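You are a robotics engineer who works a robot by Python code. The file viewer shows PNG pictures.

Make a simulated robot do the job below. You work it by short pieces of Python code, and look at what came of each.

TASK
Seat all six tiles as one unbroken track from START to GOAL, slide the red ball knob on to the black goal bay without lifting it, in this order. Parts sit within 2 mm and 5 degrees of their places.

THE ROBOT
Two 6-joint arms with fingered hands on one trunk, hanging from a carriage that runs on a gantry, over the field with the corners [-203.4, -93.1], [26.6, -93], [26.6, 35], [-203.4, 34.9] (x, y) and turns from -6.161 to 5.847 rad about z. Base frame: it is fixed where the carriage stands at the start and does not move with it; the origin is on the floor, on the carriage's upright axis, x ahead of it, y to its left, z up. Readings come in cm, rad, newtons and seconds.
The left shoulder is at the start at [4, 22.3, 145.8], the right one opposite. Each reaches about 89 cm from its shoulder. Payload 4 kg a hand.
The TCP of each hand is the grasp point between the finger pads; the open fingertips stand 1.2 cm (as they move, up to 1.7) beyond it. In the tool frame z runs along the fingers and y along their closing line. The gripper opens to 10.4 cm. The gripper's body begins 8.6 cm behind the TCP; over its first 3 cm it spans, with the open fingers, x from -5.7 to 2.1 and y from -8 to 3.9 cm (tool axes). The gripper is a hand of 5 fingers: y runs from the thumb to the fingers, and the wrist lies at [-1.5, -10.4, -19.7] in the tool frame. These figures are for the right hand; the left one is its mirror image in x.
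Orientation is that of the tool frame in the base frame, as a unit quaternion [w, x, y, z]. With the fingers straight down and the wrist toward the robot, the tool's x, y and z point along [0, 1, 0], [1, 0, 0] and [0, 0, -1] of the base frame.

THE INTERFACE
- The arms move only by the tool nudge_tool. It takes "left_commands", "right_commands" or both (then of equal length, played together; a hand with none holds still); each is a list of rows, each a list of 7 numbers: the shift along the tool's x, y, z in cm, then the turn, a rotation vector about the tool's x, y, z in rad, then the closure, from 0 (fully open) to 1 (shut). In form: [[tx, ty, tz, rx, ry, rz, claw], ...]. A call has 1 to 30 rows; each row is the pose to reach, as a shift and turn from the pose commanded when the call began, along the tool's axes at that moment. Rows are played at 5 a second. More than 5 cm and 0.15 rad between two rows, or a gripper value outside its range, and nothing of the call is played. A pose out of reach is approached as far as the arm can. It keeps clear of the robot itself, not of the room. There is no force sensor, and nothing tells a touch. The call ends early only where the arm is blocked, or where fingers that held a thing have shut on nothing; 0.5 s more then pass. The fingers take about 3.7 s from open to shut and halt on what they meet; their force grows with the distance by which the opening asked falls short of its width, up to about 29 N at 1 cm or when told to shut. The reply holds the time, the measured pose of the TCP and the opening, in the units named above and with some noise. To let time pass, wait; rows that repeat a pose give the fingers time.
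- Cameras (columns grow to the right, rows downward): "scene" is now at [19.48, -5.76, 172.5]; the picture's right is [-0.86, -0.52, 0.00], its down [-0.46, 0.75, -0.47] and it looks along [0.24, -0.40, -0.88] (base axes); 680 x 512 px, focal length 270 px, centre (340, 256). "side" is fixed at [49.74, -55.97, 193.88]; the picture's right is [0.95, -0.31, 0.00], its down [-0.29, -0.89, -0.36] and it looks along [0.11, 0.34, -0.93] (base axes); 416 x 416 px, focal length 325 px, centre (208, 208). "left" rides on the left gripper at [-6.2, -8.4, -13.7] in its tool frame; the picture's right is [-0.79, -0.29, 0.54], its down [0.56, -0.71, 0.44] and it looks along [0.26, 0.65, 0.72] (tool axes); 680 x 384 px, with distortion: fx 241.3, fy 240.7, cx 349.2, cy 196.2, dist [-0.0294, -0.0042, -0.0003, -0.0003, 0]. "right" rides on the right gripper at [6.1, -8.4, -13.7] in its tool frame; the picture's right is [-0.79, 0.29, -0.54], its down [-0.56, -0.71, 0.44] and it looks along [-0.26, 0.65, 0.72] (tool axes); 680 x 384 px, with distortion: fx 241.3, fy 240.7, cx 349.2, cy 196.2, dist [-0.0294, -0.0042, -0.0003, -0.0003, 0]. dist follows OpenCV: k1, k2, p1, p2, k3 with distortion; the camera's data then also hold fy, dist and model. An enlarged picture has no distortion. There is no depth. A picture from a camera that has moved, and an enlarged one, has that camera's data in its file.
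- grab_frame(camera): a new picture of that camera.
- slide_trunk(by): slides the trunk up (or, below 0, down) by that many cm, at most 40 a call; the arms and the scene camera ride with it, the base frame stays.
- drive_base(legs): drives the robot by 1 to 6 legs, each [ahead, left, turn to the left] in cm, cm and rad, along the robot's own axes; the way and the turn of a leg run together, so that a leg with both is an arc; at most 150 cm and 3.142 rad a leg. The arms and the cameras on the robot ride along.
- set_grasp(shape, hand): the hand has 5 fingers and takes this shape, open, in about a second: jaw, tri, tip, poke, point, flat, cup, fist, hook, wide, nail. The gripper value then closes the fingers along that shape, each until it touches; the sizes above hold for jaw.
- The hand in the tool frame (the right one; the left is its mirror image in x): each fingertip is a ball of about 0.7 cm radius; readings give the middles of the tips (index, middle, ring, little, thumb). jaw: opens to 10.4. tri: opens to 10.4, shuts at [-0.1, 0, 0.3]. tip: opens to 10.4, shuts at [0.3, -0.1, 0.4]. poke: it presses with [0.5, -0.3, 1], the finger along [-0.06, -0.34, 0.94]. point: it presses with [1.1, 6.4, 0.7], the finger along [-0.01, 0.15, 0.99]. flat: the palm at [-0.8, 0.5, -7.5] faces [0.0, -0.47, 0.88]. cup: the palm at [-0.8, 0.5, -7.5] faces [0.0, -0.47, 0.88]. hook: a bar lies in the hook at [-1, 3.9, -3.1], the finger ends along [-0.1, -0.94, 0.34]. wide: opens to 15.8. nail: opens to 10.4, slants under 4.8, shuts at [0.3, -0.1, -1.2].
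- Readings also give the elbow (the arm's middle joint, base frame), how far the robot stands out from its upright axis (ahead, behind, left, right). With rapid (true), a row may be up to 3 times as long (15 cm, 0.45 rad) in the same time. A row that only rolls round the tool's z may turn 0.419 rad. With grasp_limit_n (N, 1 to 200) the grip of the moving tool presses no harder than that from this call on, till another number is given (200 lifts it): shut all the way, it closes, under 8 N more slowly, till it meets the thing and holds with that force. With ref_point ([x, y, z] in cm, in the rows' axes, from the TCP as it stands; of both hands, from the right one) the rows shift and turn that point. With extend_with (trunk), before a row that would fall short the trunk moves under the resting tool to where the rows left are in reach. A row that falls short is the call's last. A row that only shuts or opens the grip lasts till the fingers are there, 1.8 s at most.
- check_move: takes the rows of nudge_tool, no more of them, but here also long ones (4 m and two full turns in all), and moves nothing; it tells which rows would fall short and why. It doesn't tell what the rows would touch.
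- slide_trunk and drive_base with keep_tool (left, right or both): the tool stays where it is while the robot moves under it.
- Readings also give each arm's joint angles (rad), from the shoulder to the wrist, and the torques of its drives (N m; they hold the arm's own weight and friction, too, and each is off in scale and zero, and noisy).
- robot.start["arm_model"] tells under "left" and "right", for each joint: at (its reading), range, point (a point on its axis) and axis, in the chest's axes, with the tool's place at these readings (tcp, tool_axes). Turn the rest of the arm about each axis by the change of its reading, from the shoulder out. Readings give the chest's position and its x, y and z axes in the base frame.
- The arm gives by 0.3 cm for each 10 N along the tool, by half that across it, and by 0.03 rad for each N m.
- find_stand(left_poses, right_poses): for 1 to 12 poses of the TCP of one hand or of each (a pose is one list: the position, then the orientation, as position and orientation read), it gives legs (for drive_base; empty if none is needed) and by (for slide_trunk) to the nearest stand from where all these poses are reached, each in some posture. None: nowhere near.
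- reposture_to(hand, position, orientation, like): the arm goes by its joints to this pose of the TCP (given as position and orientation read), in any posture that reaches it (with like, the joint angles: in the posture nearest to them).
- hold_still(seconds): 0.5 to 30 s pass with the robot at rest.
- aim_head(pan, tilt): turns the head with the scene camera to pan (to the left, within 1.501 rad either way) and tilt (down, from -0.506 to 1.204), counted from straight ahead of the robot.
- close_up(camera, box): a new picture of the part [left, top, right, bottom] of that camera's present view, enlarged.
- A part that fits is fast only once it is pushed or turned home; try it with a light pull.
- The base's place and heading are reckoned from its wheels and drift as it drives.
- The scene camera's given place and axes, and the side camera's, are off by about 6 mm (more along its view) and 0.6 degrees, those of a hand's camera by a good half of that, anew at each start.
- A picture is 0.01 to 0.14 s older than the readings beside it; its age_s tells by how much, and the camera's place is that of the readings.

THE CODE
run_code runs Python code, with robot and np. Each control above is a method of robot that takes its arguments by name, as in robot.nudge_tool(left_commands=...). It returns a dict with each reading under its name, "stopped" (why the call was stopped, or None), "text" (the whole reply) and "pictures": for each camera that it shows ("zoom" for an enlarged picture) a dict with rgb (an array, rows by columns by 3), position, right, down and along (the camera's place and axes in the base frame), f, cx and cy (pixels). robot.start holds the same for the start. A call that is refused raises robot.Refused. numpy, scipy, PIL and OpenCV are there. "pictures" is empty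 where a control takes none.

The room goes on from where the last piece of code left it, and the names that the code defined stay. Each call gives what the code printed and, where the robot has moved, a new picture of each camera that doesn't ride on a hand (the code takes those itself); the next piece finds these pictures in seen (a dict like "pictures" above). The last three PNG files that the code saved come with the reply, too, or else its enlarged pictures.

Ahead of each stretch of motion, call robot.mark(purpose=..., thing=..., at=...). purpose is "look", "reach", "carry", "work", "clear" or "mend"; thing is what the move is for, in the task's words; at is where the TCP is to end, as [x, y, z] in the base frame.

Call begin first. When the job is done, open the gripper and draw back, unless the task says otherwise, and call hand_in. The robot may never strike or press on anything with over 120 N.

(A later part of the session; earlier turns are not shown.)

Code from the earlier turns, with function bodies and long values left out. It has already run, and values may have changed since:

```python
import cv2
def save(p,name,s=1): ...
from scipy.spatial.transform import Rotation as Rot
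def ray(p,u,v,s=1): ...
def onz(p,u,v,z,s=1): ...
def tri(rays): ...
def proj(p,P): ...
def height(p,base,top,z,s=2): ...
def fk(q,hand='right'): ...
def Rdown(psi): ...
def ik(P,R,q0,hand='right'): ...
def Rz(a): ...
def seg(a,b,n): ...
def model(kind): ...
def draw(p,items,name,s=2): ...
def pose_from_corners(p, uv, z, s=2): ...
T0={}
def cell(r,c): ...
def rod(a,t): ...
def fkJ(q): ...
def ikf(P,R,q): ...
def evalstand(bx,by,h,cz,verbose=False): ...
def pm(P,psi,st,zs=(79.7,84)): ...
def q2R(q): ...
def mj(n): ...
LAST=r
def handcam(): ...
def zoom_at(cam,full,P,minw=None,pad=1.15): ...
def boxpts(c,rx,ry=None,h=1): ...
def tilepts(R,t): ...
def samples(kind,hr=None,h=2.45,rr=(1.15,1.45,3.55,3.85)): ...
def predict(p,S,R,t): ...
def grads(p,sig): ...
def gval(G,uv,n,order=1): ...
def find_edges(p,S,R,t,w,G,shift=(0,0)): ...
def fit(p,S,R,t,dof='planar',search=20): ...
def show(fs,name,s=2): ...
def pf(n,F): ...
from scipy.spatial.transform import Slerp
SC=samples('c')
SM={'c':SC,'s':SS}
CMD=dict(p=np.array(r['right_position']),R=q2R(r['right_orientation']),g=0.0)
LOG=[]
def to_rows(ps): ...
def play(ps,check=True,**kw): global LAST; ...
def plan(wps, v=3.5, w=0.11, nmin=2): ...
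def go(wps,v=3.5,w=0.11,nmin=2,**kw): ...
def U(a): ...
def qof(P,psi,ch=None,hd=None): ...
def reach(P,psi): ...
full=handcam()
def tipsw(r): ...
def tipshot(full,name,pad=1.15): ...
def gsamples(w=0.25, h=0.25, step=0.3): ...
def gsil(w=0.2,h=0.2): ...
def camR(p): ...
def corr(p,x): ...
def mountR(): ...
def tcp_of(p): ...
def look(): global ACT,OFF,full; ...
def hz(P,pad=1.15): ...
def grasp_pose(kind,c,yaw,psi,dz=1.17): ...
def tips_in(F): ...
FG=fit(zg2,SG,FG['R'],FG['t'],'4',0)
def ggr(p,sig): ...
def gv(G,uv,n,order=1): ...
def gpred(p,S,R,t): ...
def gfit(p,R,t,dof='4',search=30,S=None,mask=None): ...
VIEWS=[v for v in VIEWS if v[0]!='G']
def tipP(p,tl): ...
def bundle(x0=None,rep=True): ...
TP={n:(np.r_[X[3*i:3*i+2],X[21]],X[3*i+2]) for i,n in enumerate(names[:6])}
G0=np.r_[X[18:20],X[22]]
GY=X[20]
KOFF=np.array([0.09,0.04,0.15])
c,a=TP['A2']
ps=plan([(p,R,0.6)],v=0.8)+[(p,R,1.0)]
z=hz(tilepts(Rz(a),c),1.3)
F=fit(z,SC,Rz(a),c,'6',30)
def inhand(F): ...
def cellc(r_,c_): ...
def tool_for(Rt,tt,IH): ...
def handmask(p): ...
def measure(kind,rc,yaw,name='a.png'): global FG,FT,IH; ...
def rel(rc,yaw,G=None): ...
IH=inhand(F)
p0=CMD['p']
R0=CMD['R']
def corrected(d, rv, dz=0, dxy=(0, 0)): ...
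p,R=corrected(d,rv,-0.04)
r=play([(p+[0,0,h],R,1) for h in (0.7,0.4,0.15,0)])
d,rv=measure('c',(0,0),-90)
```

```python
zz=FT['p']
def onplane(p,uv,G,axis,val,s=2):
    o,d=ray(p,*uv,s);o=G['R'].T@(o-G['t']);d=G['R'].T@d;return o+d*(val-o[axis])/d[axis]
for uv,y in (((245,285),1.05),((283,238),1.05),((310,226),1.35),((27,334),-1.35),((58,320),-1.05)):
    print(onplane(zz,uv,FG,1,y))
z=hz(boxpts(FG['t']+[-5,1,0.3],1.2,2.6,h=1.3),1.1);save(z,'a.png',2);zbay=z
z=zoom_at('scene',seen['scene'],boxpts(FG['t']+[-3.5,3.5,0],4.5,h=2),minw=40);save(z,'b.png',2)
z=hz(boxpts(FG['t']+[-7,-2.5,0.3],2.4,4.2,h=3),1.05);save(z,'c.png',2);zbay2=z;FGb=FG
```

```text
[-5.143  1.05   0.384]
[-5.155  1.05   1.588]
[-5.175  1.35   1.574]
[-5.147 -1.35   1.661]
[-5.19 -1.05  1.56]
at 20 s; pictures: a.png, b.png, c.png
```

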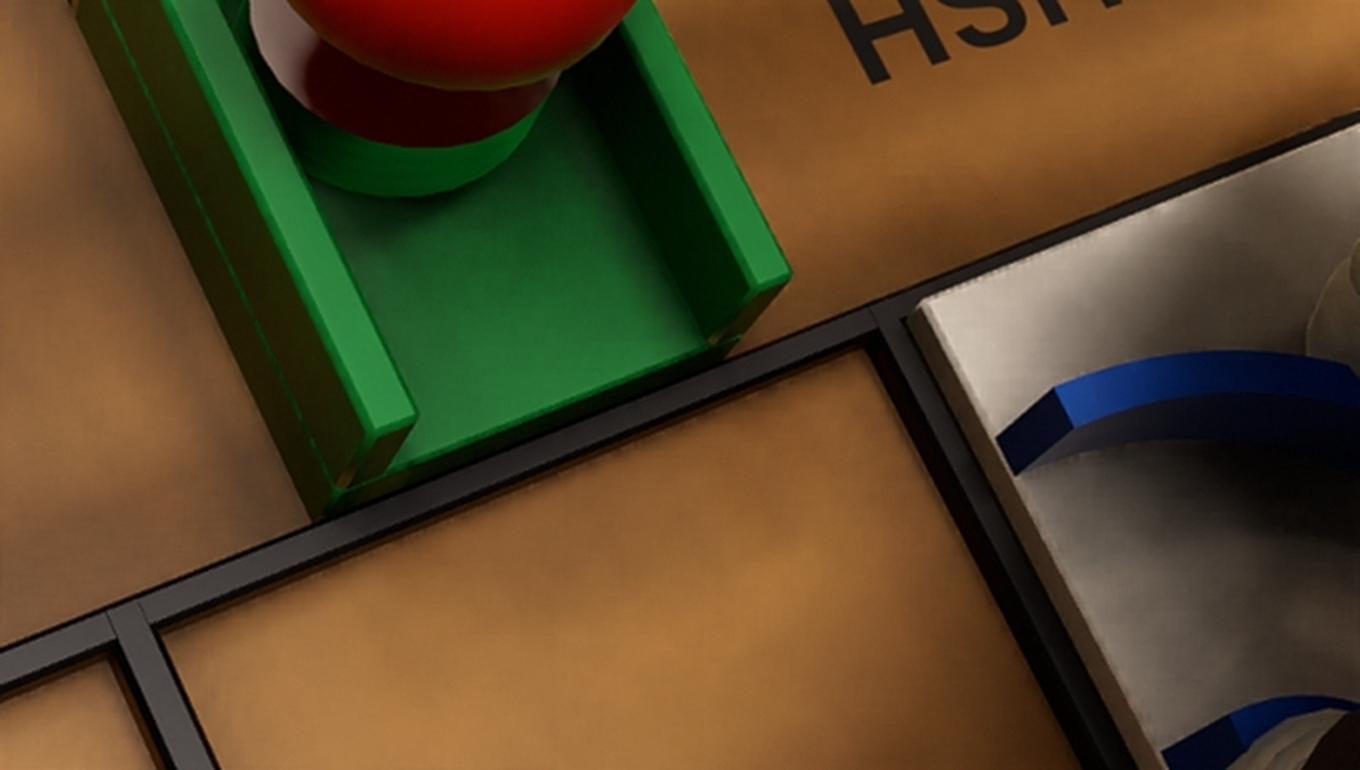

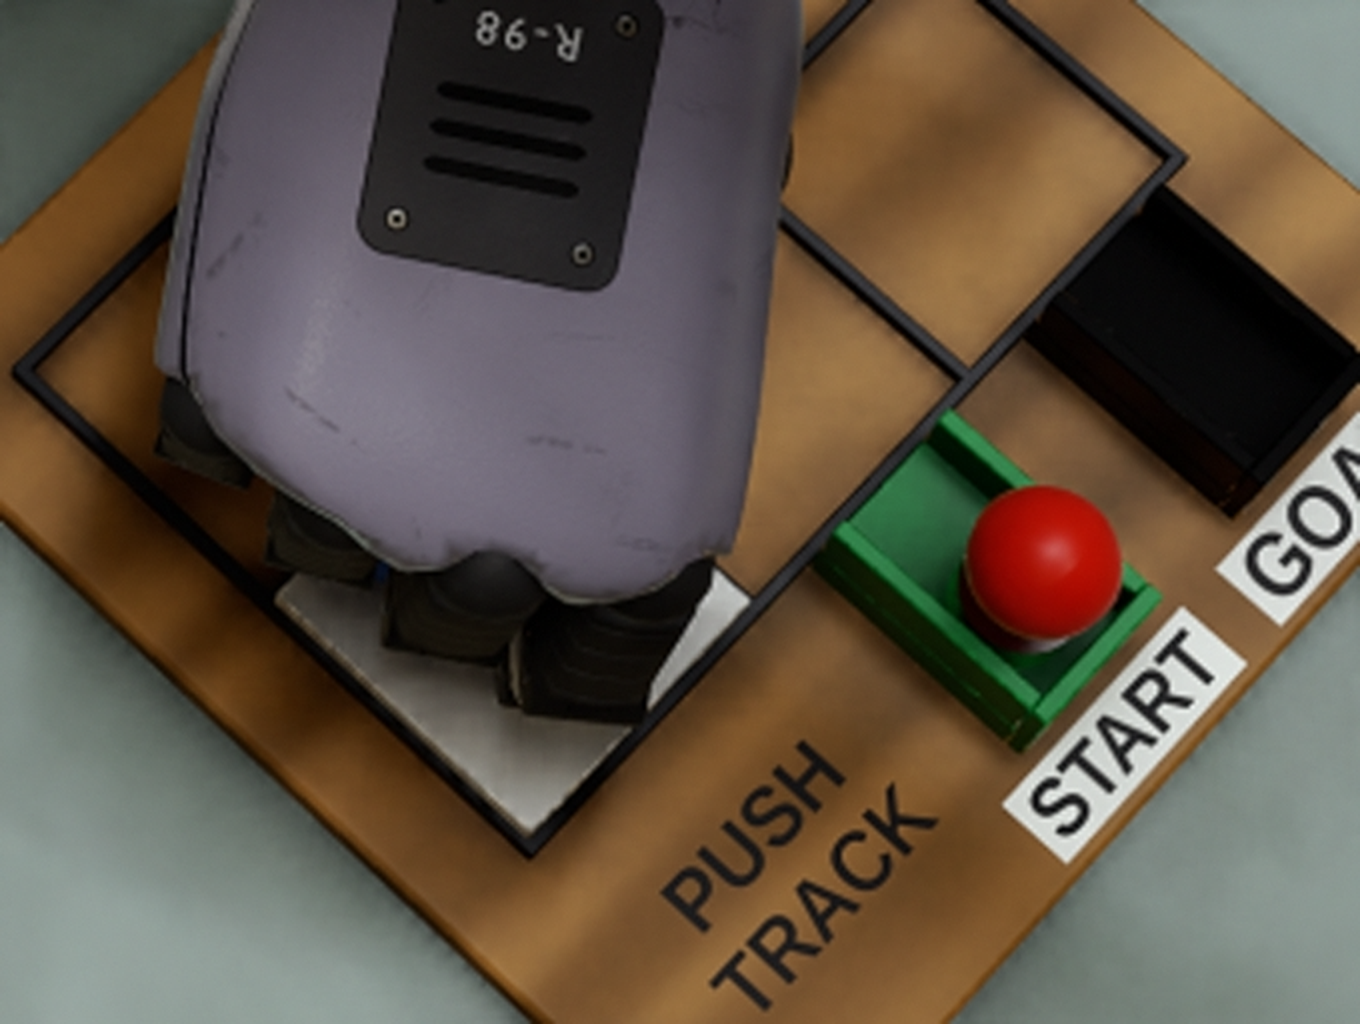

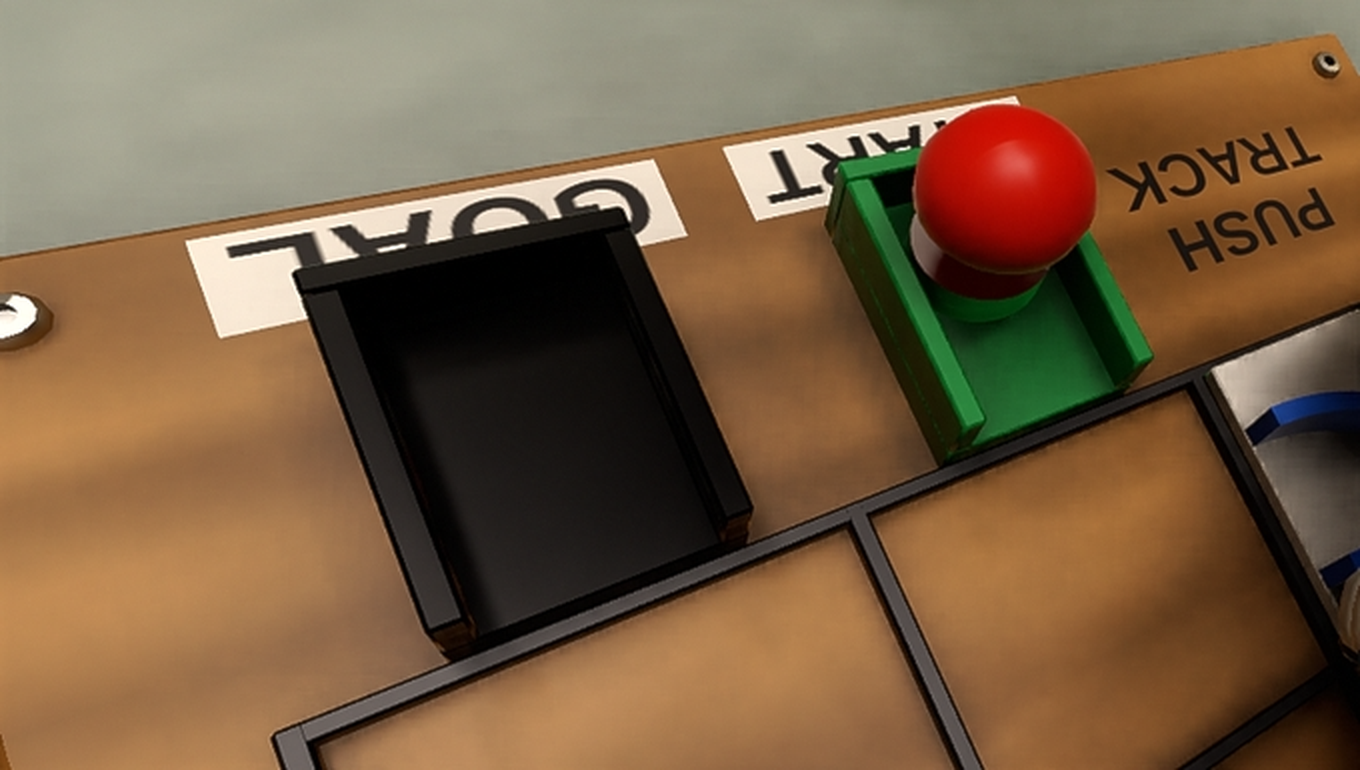

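```python
KOFF=np.array([0.05,0.0,0.16]);PM=np.array([0.33,-0.12,0])
c,a=TP['B'];psiB=a+45-11;pB,RB=grasp_pose('c',c,a,psiB,1.22);print(pB,qof(pB-KOFF,psiB),qof(pB-KOFF,psiB-8))
p0=CMD['p']+[-0.03,0,-0.08];R0=CMD['R']
robot.mark(purpose='clear',thing='curve tile 1',at=list(p0+KOFF+[0,0,4]))
r=play([(p0,R0,1),(p0,R0,0.6)]+[(p0+[0,0,h],R0,0.6) for h in (0.4,1.3,2.6,3.6)])
look()
def seated(kind,rc,yaw,name=None,G=None):
    global FT
    G=G or FG;t=G['t']+G['R']@cellc(*rc);Rt=G['R']@Rz(yaw)
    z=hz(tilepts(Rt,t),1.15);FT=fit(z,SM[kind],Rt,t,'6',10);FT=fit(z,SM[kind],FT['R'],FT['t'],'6',0);print(rc,'rms %.2f'%FT['rms'],FT['n'],end=' ')
    if name:show(FT,name)
    return rel(rc,yaw,G)
PLACED=[('c',(0,0),-90)]
def gridfit(name=None,extra=None):
    global FG
    P=np.array([[x,y,0] for x in(-5,0,5) for y in(-7.5,-2.5,2.5,7.5)])+G0
    uv=proj(full,P);P=P[(uv[:,0]<420)&(uv[:,0]>20)&(uv[:,1]<400)&(uv[:,1]>0)]
    z=hz(P,1.08);mk=handmask(z)
    for Rt,t in [(Rz(GY),G0+cellc(*rc)) for k,rc,y in PLACED]+([extra] if extra else []):
        cv2.fillConvexPoly(mk,cv2.convexHull(proj(z,boxpts([0,0,-.35],2.5,h=0.35)@Rt.T+t).astype(np.int32)),1)
    FG=gfit(z,Rz(GY),G0,'4',12,mask=mk);pf('grid',FG)
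    if name:show(FG,name)
gridfit('b.png');seated('c',(0,0),-90,'a.png')
```

```text
[ 57.212 -65.855  79.928] (array([-0.065,  0.816,  0.   ,  0.63 ,  1.819, -1.175, -2.106]), np.float64(0.00044693917186292204), np.float64(0.5950532408646375), np.float64(0.0857197434512901)) (array([-0.179,  0.836,  0.   ,  0.755,  1.921, -1.05 , -1.974]), np.float64(9.142610109320178e-05), np.float64(0.7199878676549797), np.float64(0.12618034258575397))
t 23.8 rows 6 stopped None pos [52.21, -47.39, 83.81] err [ 0.038  0.026 -0.005] [-0.004 -0.    -0.005] w 4.27 tips [0.79, 2.57, 0.46] [0.0, -2.91, 0.31] chest 145.76
act [ 52.013 -47.43   83.797] off [-0.159 -0.014 -0.018] [-0.109  0.004 -0.047]
grid [ 53.987 -52.104  78.61 ] yaw 0.10 n [0. 0. 1.] rms 0.21 269
(0, 0) rms 0.24 173 REL [ 0.053 -0.006  0.062] rot deg [-0.153 -0.143 -0.02 ]
at 24 s; pictures: scene, side, b.png, a.png
```

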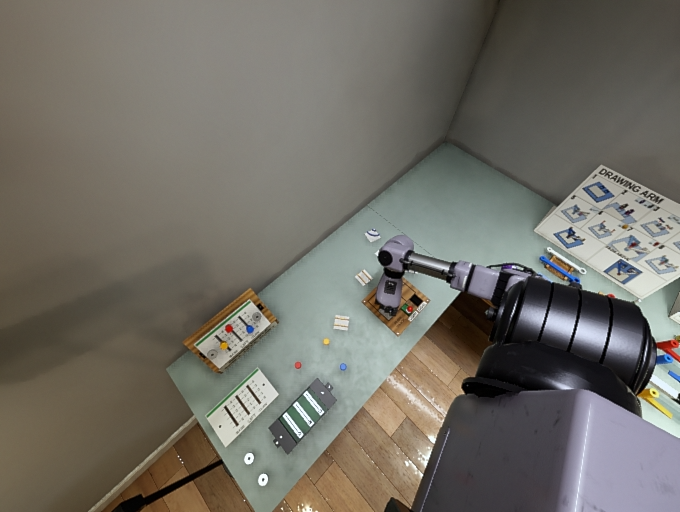

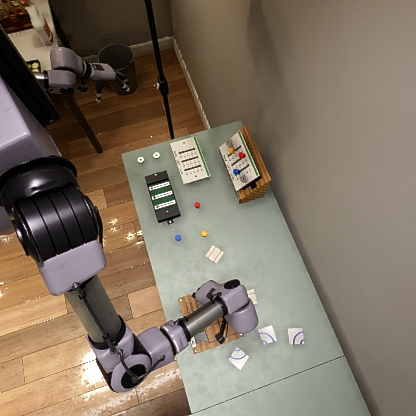

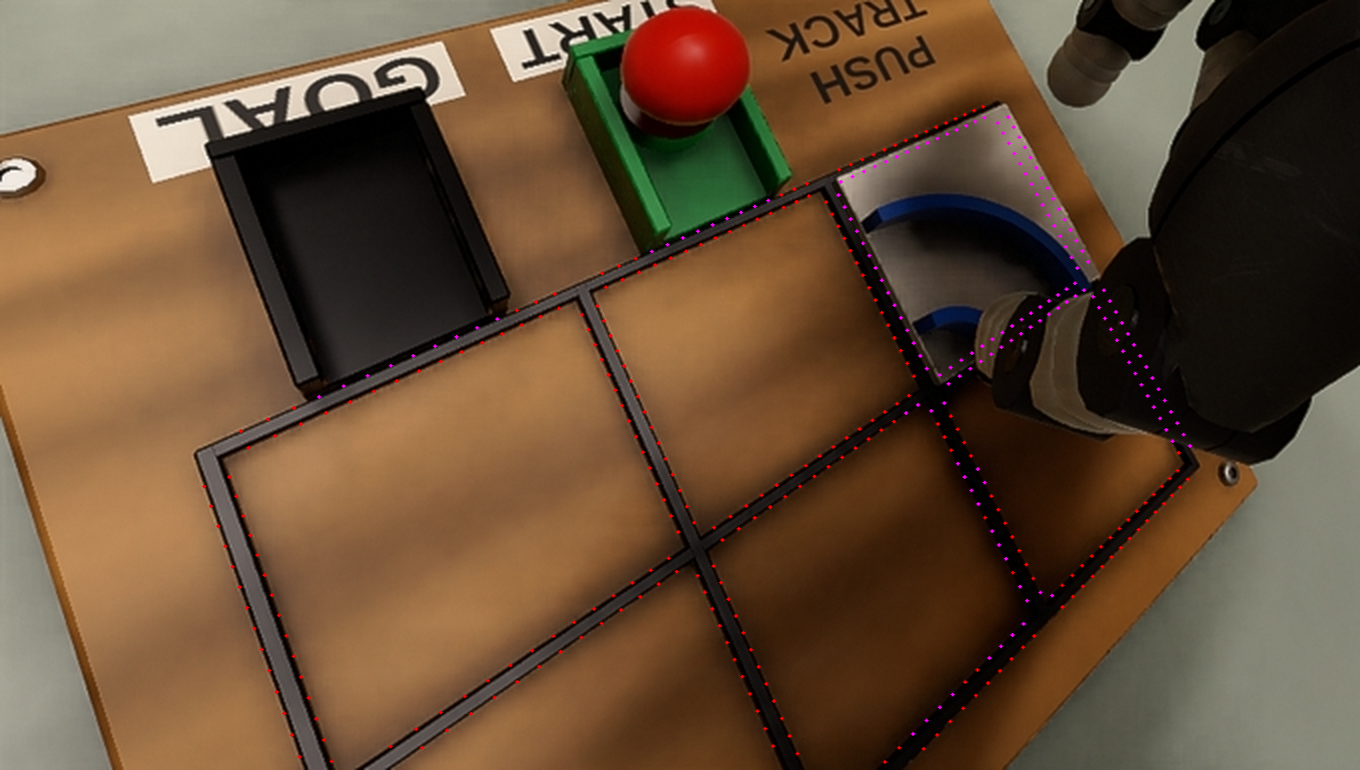

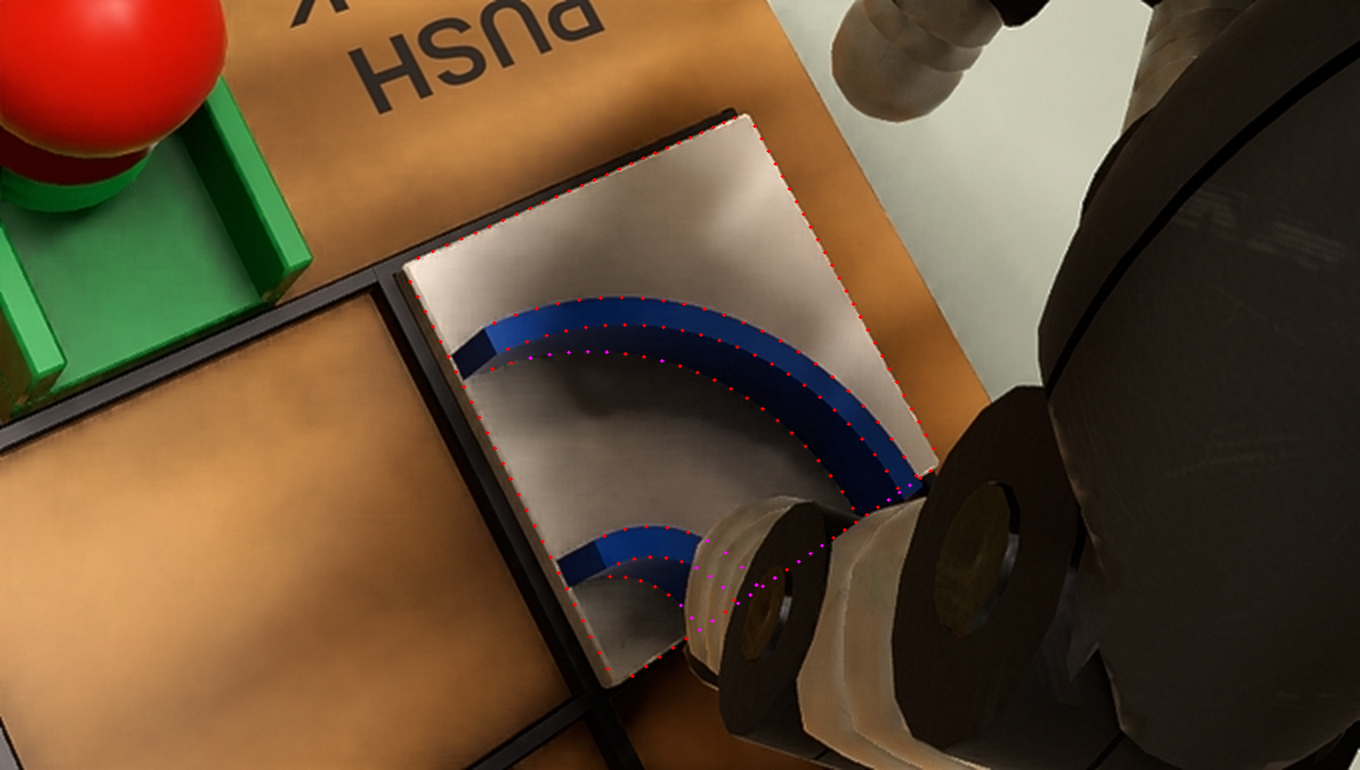

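```python
FG['w']=0.24;VIEWS.append(('G','right',11,FG))
def cellc(r_,c_): return np.array([-2.5+5*r_,5-5*c_,0.66])
def approach(n,psi,label,via=None,g=0.6):
    global F,cur
    k=T0[n][0];c,a=TP[n];p,R=grasp_pose(k,c,a,psi,1.22);cur=(n,k,psi,label)
    robot.mark(purpose='reach',thing=label,at=list(p));p=p-KOFF
    back=CMD['p']-p;back[2]=0;back/=np.linalg.norm(back)
    Rv=Slerp([0,1],Rot.from_matrix([CMD['R'],R]))(0.88).as_matrix()
    go((via or [])+[(p+2.5*back+[0,0,3.3],Rv,g),(p+[0,0,1.6],R,g)],v=3,w=0.14)
    look();z=hz(tilepts(Rz(a),c),1.3);F=fit(z,SM[k],Rz(a),c,'4',30);pf(n,F);show(F,'a.png');tips_in(F);print(LAST['right_joint angles'])
approach('B',66,'curve tile 2')
```

```text
t 26.3 rows 10 stopped None pos [57.16, -65.8, 81.5] err [-0.002  0.066  0.132] [ 0.002  0.008 -0.006] w 4.27 tips [0.79, 2.57, 0.46] [0.0, -2.91, 0.31] chest 145.77
act [ 57.093 -65.848  81.62 ] off [-0.069  0.018  0.253] [ 0.049  0.283 -0.266]
B [ 56.563 -66.931  78.843] yaw 33.72 n [0. 0. 1.] rms 0.30 163
tips in tile [[ 2.801  2.641  2.318]
 [-1.426 -0.935  2.471]] r [0.332 5.217]
[-0.23, 0.876, 0.0, 0.853, 1.911, -1.089, -1.967]
at 26 s; pictures: scene, side, a.png
```

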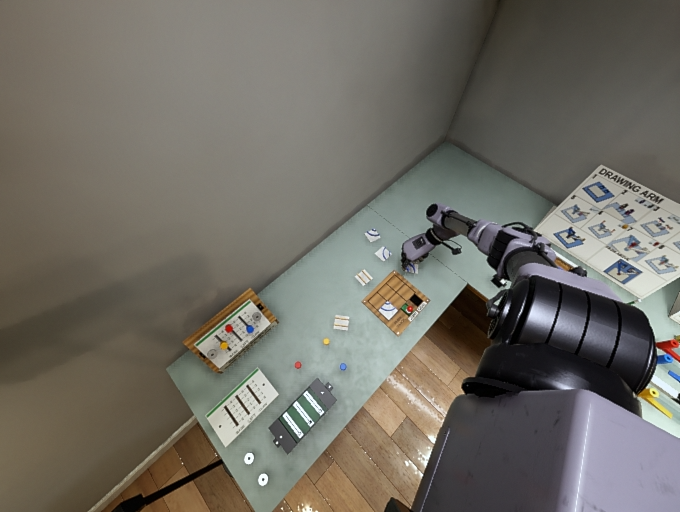

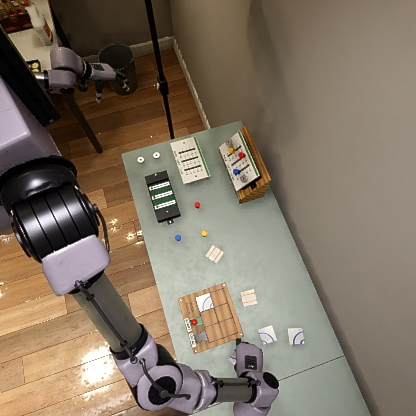

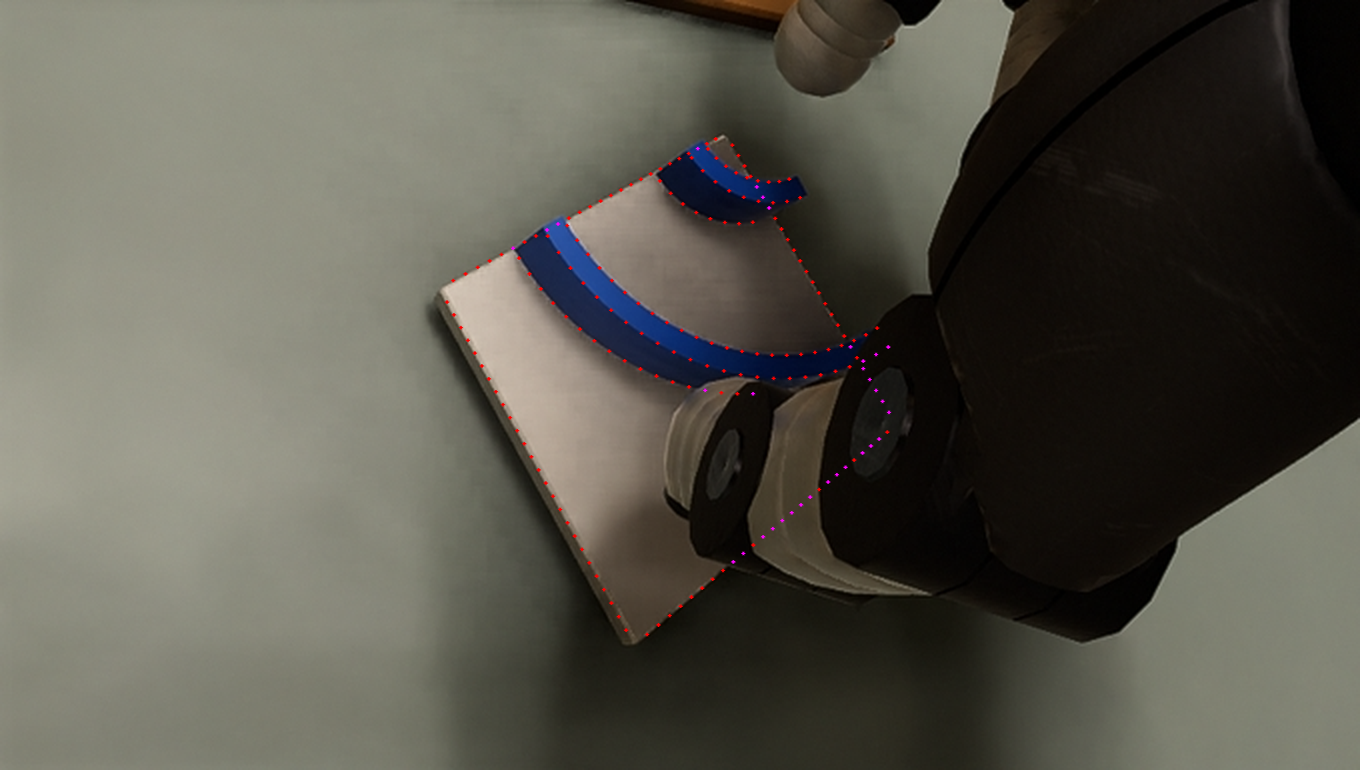

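```python
def pick(dxy=(0,0)):
    global F,IH
    n,k,psi,label=cur
    VIEWS.append((n,'right',100+len(LOG),F))
    ti=np.array(LAST['right_fingertips'])[0]@ACT[1].T+ACT[0];h=ti[2]-F['t'][2]
    p=CMD['p']+[dxy[0],dxy[1],0.78-h];R=CMD['R']
    play(plan([(p,R,CMD['g'])],v=0.8)+[(p,R,1.0)],grasp_limit_n=8)
    look();z=hz(tilepts(F['R'],F['t']),1.3);F=fit(z,SM[k],F['R'],F['t'],'4',30);F=fit(z,SM[k],F['R'],F['t'],'6',0);pf(n,F);show(F,'p.png');tips_in(F);IH=inhand(F)
    return F['rms']<0.6 and F['n']>90 and F['R'][2,2]>0.995 and LAST['right_width']>1.2
def carry(rc,yaw,off,h=0.9,zc=83.0):
    n,k,psi,label=cur
    p,R=tool_for(Rz(GY+yaw),G0+Rz(GY)@cellc(*rc)+[off[0],off[1],h],IH);p=p-KOFF;p0=CMD['p'];R0=CMD['R']
    robot.mark(purpose='carry',thing=label,at=list(p+KOFF-[off[0],off[1],h]))
    sl=Slerp([0,1],Rot.from_matrix([R0,R]));u=p-p0;u[2]=0;u/=np.linalg.norm(u)
    a_=p0+0.9*u;a_[2]=zc-0.6;b_=p-0.6*u+[off[0],off[1],0];b_[2]=zc
    go([(p0+[0,0,1.2],R0,1),(a_,sl(0.05).as_matrix(),1),(b_,sl(0.96).as_matrix(),1),(p+[0,0,0.7],R,1),(p,R,1)],v=1.9,w=0.13)
    look();return measure(k,rc,yaw)
if pick(): d,rv=carry((0,1),90,(0.25,-0.25))
```

```text
t 29.0 rows 5 stopped None pos [57.2, -65.77, 79.99] err [0.038 0.096 0.16 ] [-0.     0.008 -0.004] w 2.46 tips [0.7, 1.7, 0.42] [-0.16, -1.92, 0.37] chest 145.77
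act [ 57.115 -65.856  80.042] off [-0.047  0.01   0.212] [-0.012  0.235 -0.157]
B [ 56.682 -66.857  78.898] yaw 36.21 n [0.003 0.005 1.   ] rms 0.38 143
tips in tile [[ 2.067  2.     0.741]
 [-0.655 -0.537  0.773]] r [0.661 4.379]
t 31.8 rows 12 stopped None pos [51.26, -51.17, 81.34] err [-0.018  0.21   0.098] [-0.002 -0.    -0.001] w 2.46 tips [0.7, 1.7, 0.42] [0.02, -1.97, 0.31] chest 145.77
act [ 51.148 -51.407  81.403] off [-0.13  -0.027  0.16 ] [ 0.126  0.041 -0.109]
tile [ 51.649 -52.389  80.272] yaw 89.04 n [0.003 0.008 1.   ] rms 0.36 140
slip [ 0.065 -0.02  -0.024] [0.441 0.406 0.948]
grid [ 54.033 -52.157  78.707] yaw -0.02 n [0. 0. 1.] rms 0.21 168
REL [ 0.116 -0.232  0.905] rot deg [-0.463  0.179 -0.946]
at 32 s; pictures: scene, side, p.png, a.png, g_a.png
```

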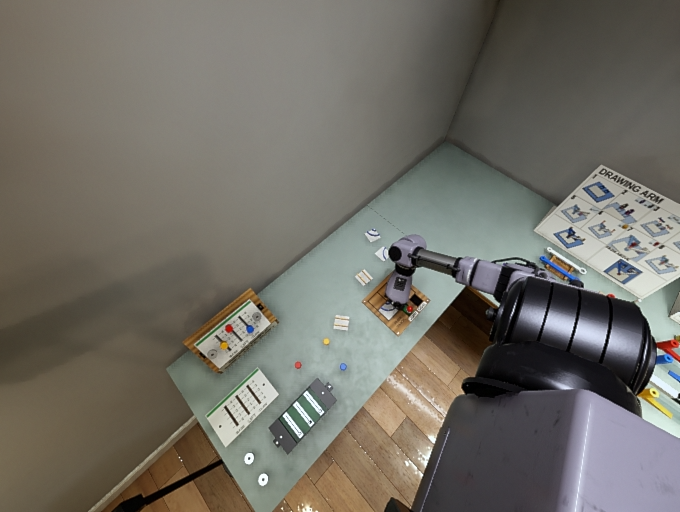

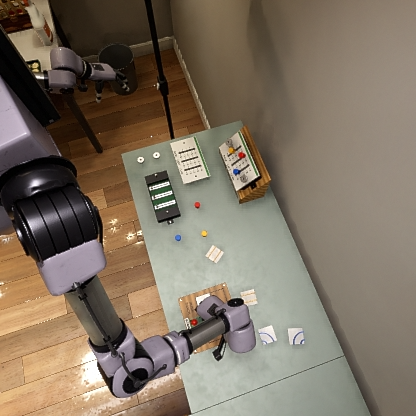

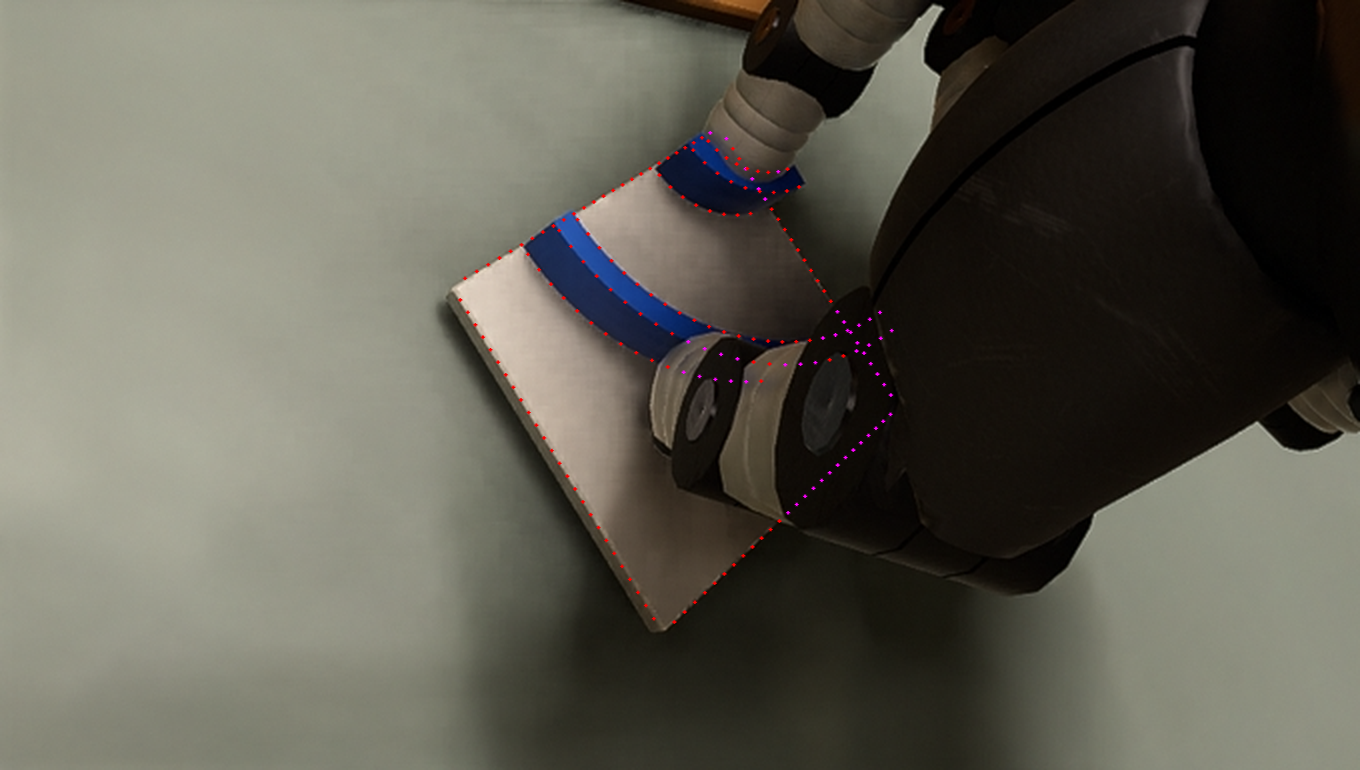

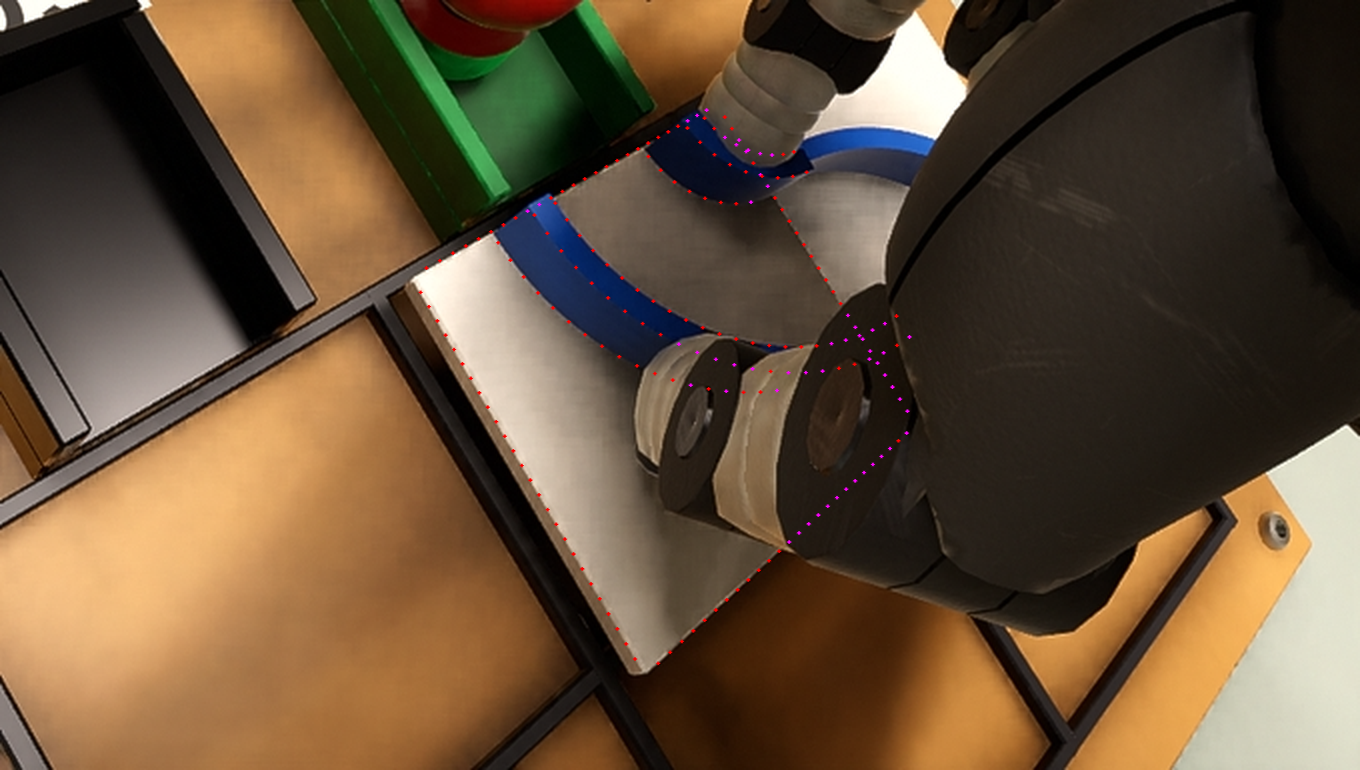

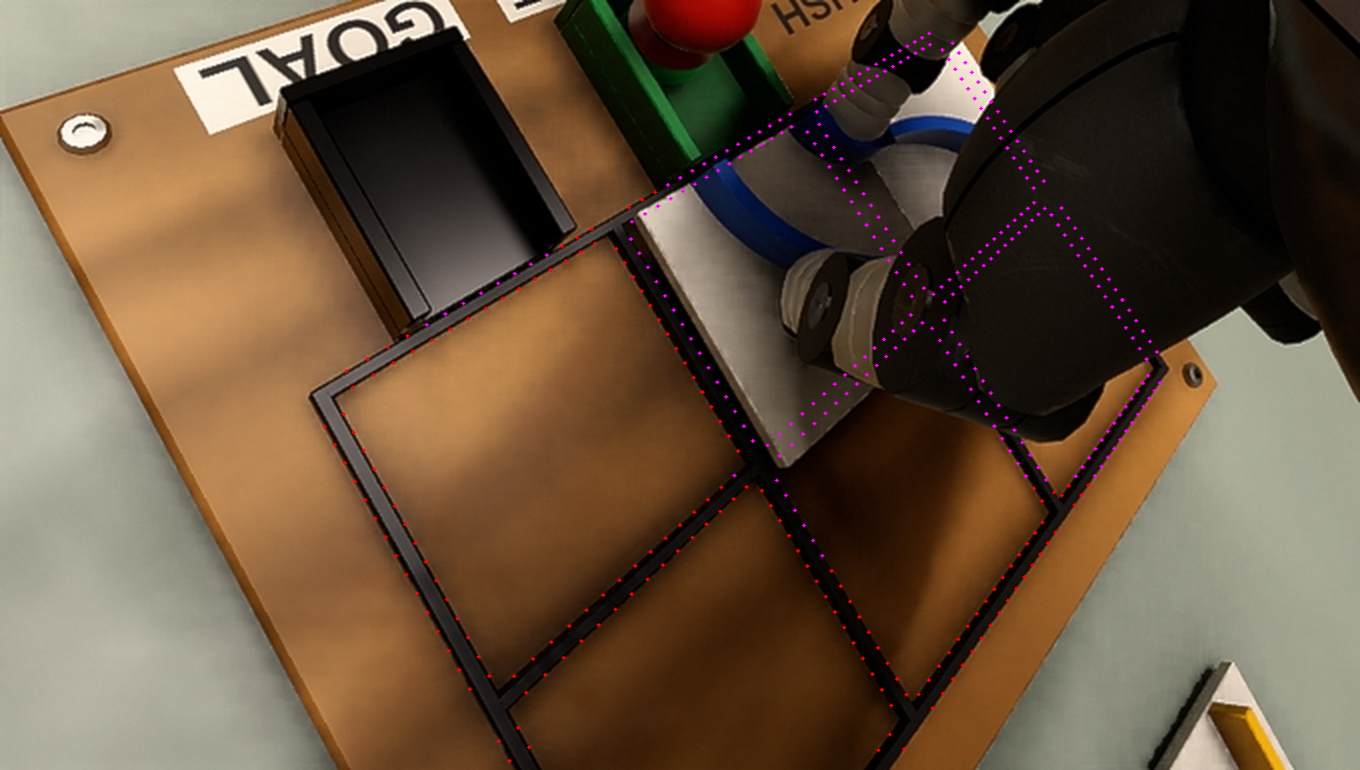

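```python
def seat(rc,yaw,aim=(0,0)):
    global d,rv
    k=cur[1];FG['w']=0.24;VIEWS.append(('G','right',100+len(LOG),FG))
    p,R=corrected(d,rv*[.7,.7,1],0.38,aim);p0=CMD['p']
    play([(p0*0.35+p*0.65+[0,0,0.08],R,1),(p,R,1)])
    look();d,rv=measure(k,rc,yaw)
    if np.abs(d[:2]-aim).max()>0.15 or np.abs(rv).max()>0.03:print('not lined up');return
    p,R=corrected(d,rv*[0,0,1],-0.08,aim)
    play([(p+[0,0,0.3],R,1),(p+[0,0,0.1],R,1),(p,R,1)])
    look();d,rv=measure(k,rc,yaw)
seat((0,1),90)
```

```text
t 32.8 rows 2 stopped None pos [51.21, -51.18, 80.81] err [ 0.066 -0.017  0.088] [-0.001  0.008 -0.003] w 2.46 tips [0.7, 1.7, 0.42] [0.02, -1.97, 0.31] chest 145.77
act [ 51.217 -51.105  80.843] off [0.074 0.058 0.121] [ 0.165  0.583 -0.161]
tile [ 51.731 -52.063  79.701] yaw 89.86 n [ 0.007 -0.003  1.   ] rms 0.36 137
slip [-0.009  0.004  0.002] [-0.13  -0.32   0.071]
grid [ 54.121 -52.067  78.65 ] yaw -0.06 n [0. 0. 1.] rms 0.23 172
REL [0.11  0.002 0.39 ] rot deg [ 0.175  0.384 -0.08 ]
t 33.5 rows 3 stopped None pos [51.14, -51.11, 80.46] err [0.108 0.056 0.209] [-0.001  0.008 -0.002] w 2.51 tips [0.7, 1.7, 0.42] [0.02, -1.97, 0.31] chest 145.77
act [ 51.029 -51.184  80.55 ] off [-0.003 -0.018  0.299] [ 0.035  0.515 -0.11 ]
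tile [ 51.547 -52.143  79.429] yaw 89.96 n [0.004 0.005 1.   ] rms 0.43 136
slip [-0.001 -0.001 -0.018] [0.35  0.074 0.034]
grid [ 54.078 -52.124  78.716] yaw 0.03 n [0. 0. 1.] rms 0.23 174
REL [-0.031 -0.018  0.053] rot deg [-0.294  0.201 -0.073]
at 34 s; pictures: scene, side, a.png, g_a.png
```

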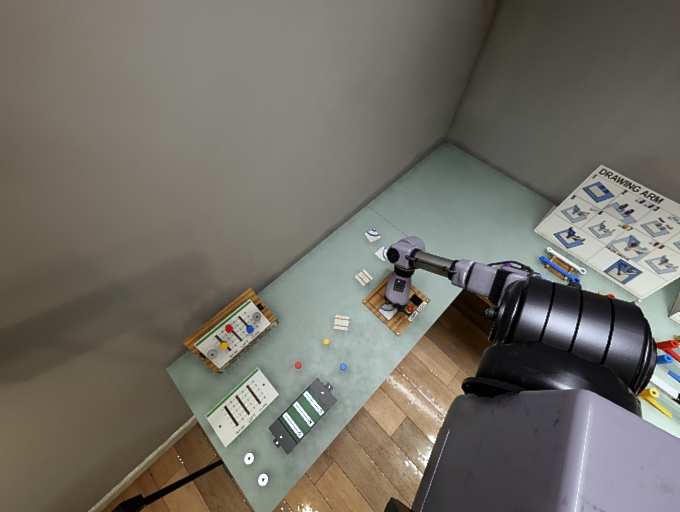

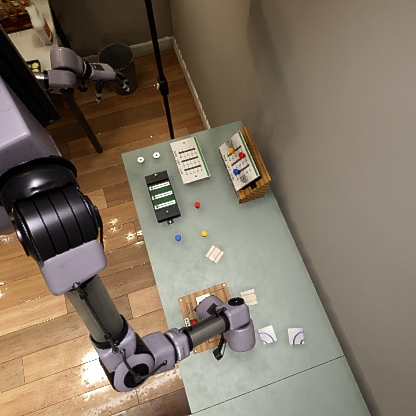

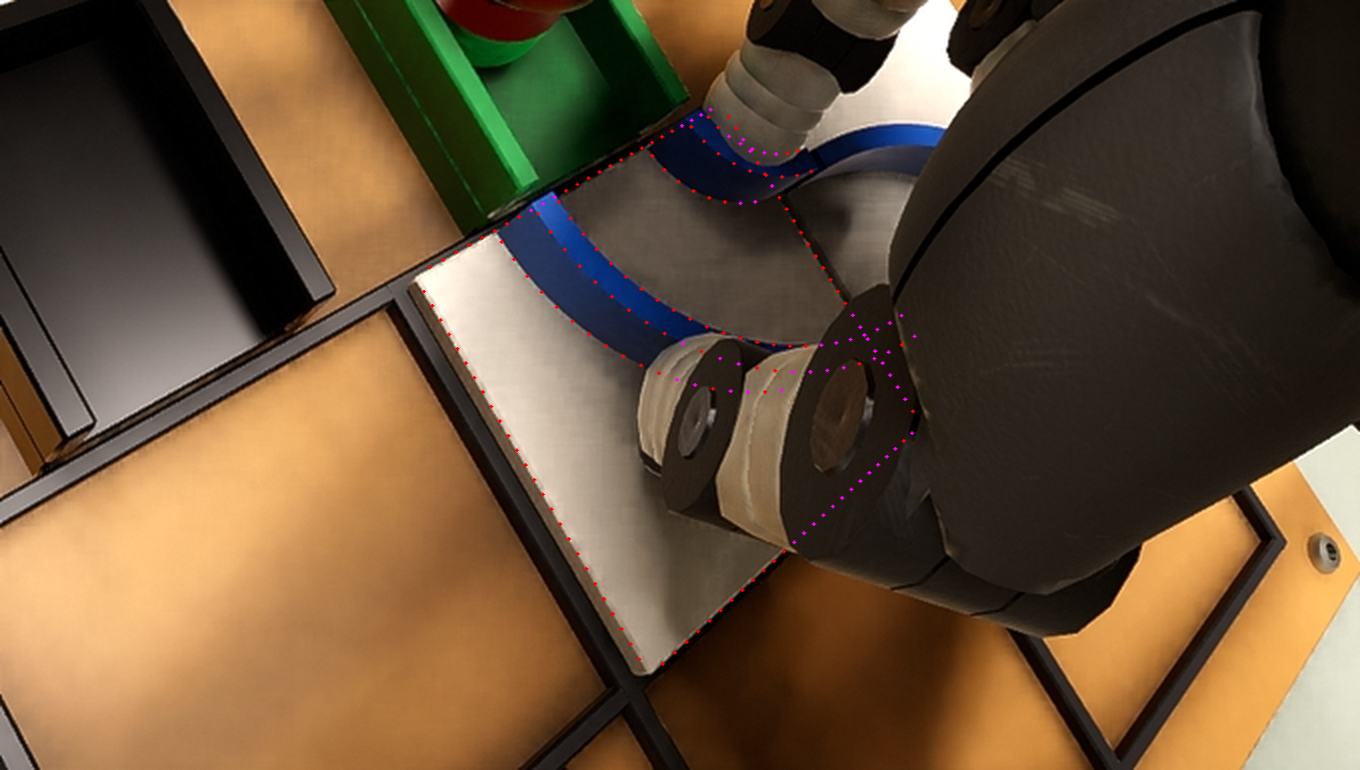

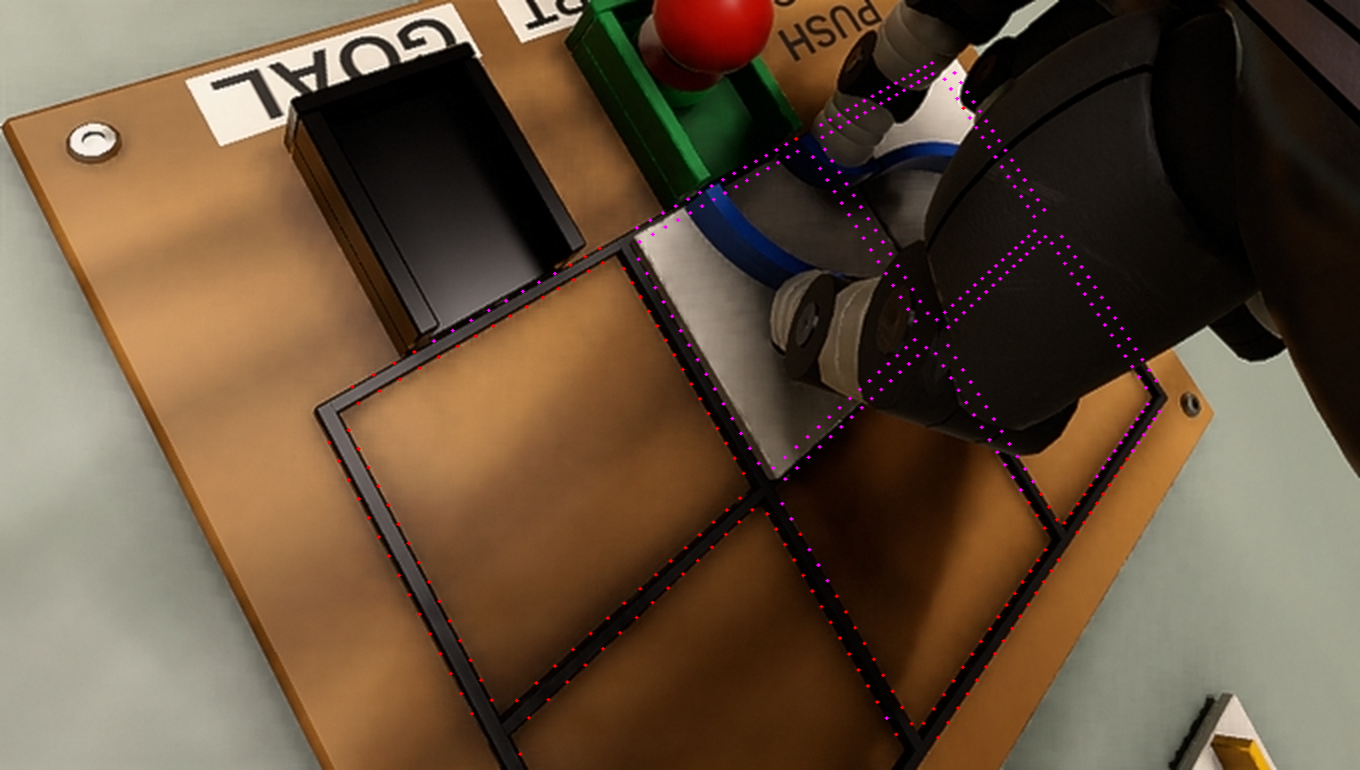

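```python
def release(rc,yaw,g=0.6,gend=0.6,shift=(0,0,0)):
    n,k,psi,label=cur
    p0=CMD['p']+[0,0,-0.06];R0=CMD['R'];sh=np.array(shift)
    robot.mark(purpose='clear',thing=label,at=list(p0+KOFF+[0,0,3.5]))
    play([(p0,R0,1),(p0,R0,g)]+[(p0+sh+[0,0,h],R0,gg) for h,gg in ((0.4,g),(1.3,g),(2.6,gend),(3.5,gend))])
    look();PLACED.append((k,rc,yaw));gridfit('b.png')
    for k_,rc_,y_ in PLACED[:-1]:
        if proj(full,G0+cellc(*rc_))[0,0]<340:
            try:seated(k_,rc_,y_)
            except Exception as e:print(rc_,e)
    return seated(k,rc,yaw,'a.png')
release((0,1),90)
```

```text
t 36.2 rows 6 stopped None pos [51.12, -51.13, 83.76] err [0.088 0.036 0.069] [ 0.001  0.002 -0.003] w 4.27 tips [0.83, 2.7, 0.35] [0.0, -3.04, 0.32] chest 145.76
act [ 51.122 -51.117  83.965] off [0.089 0.049 0.273] [ 0.022  0.06  -0.078]
grid [ 54.1   -52.034  78.856] yaw 0.01 n [0. 0. 1.] rms 0.17 196
(0, 1) rms 0.24 161 REL [ 0.014 -0.079  0.031] rot deg [-0.24   0.1   -0.132]
at 36 s; pictures: scene, side, b.png, a.png
```

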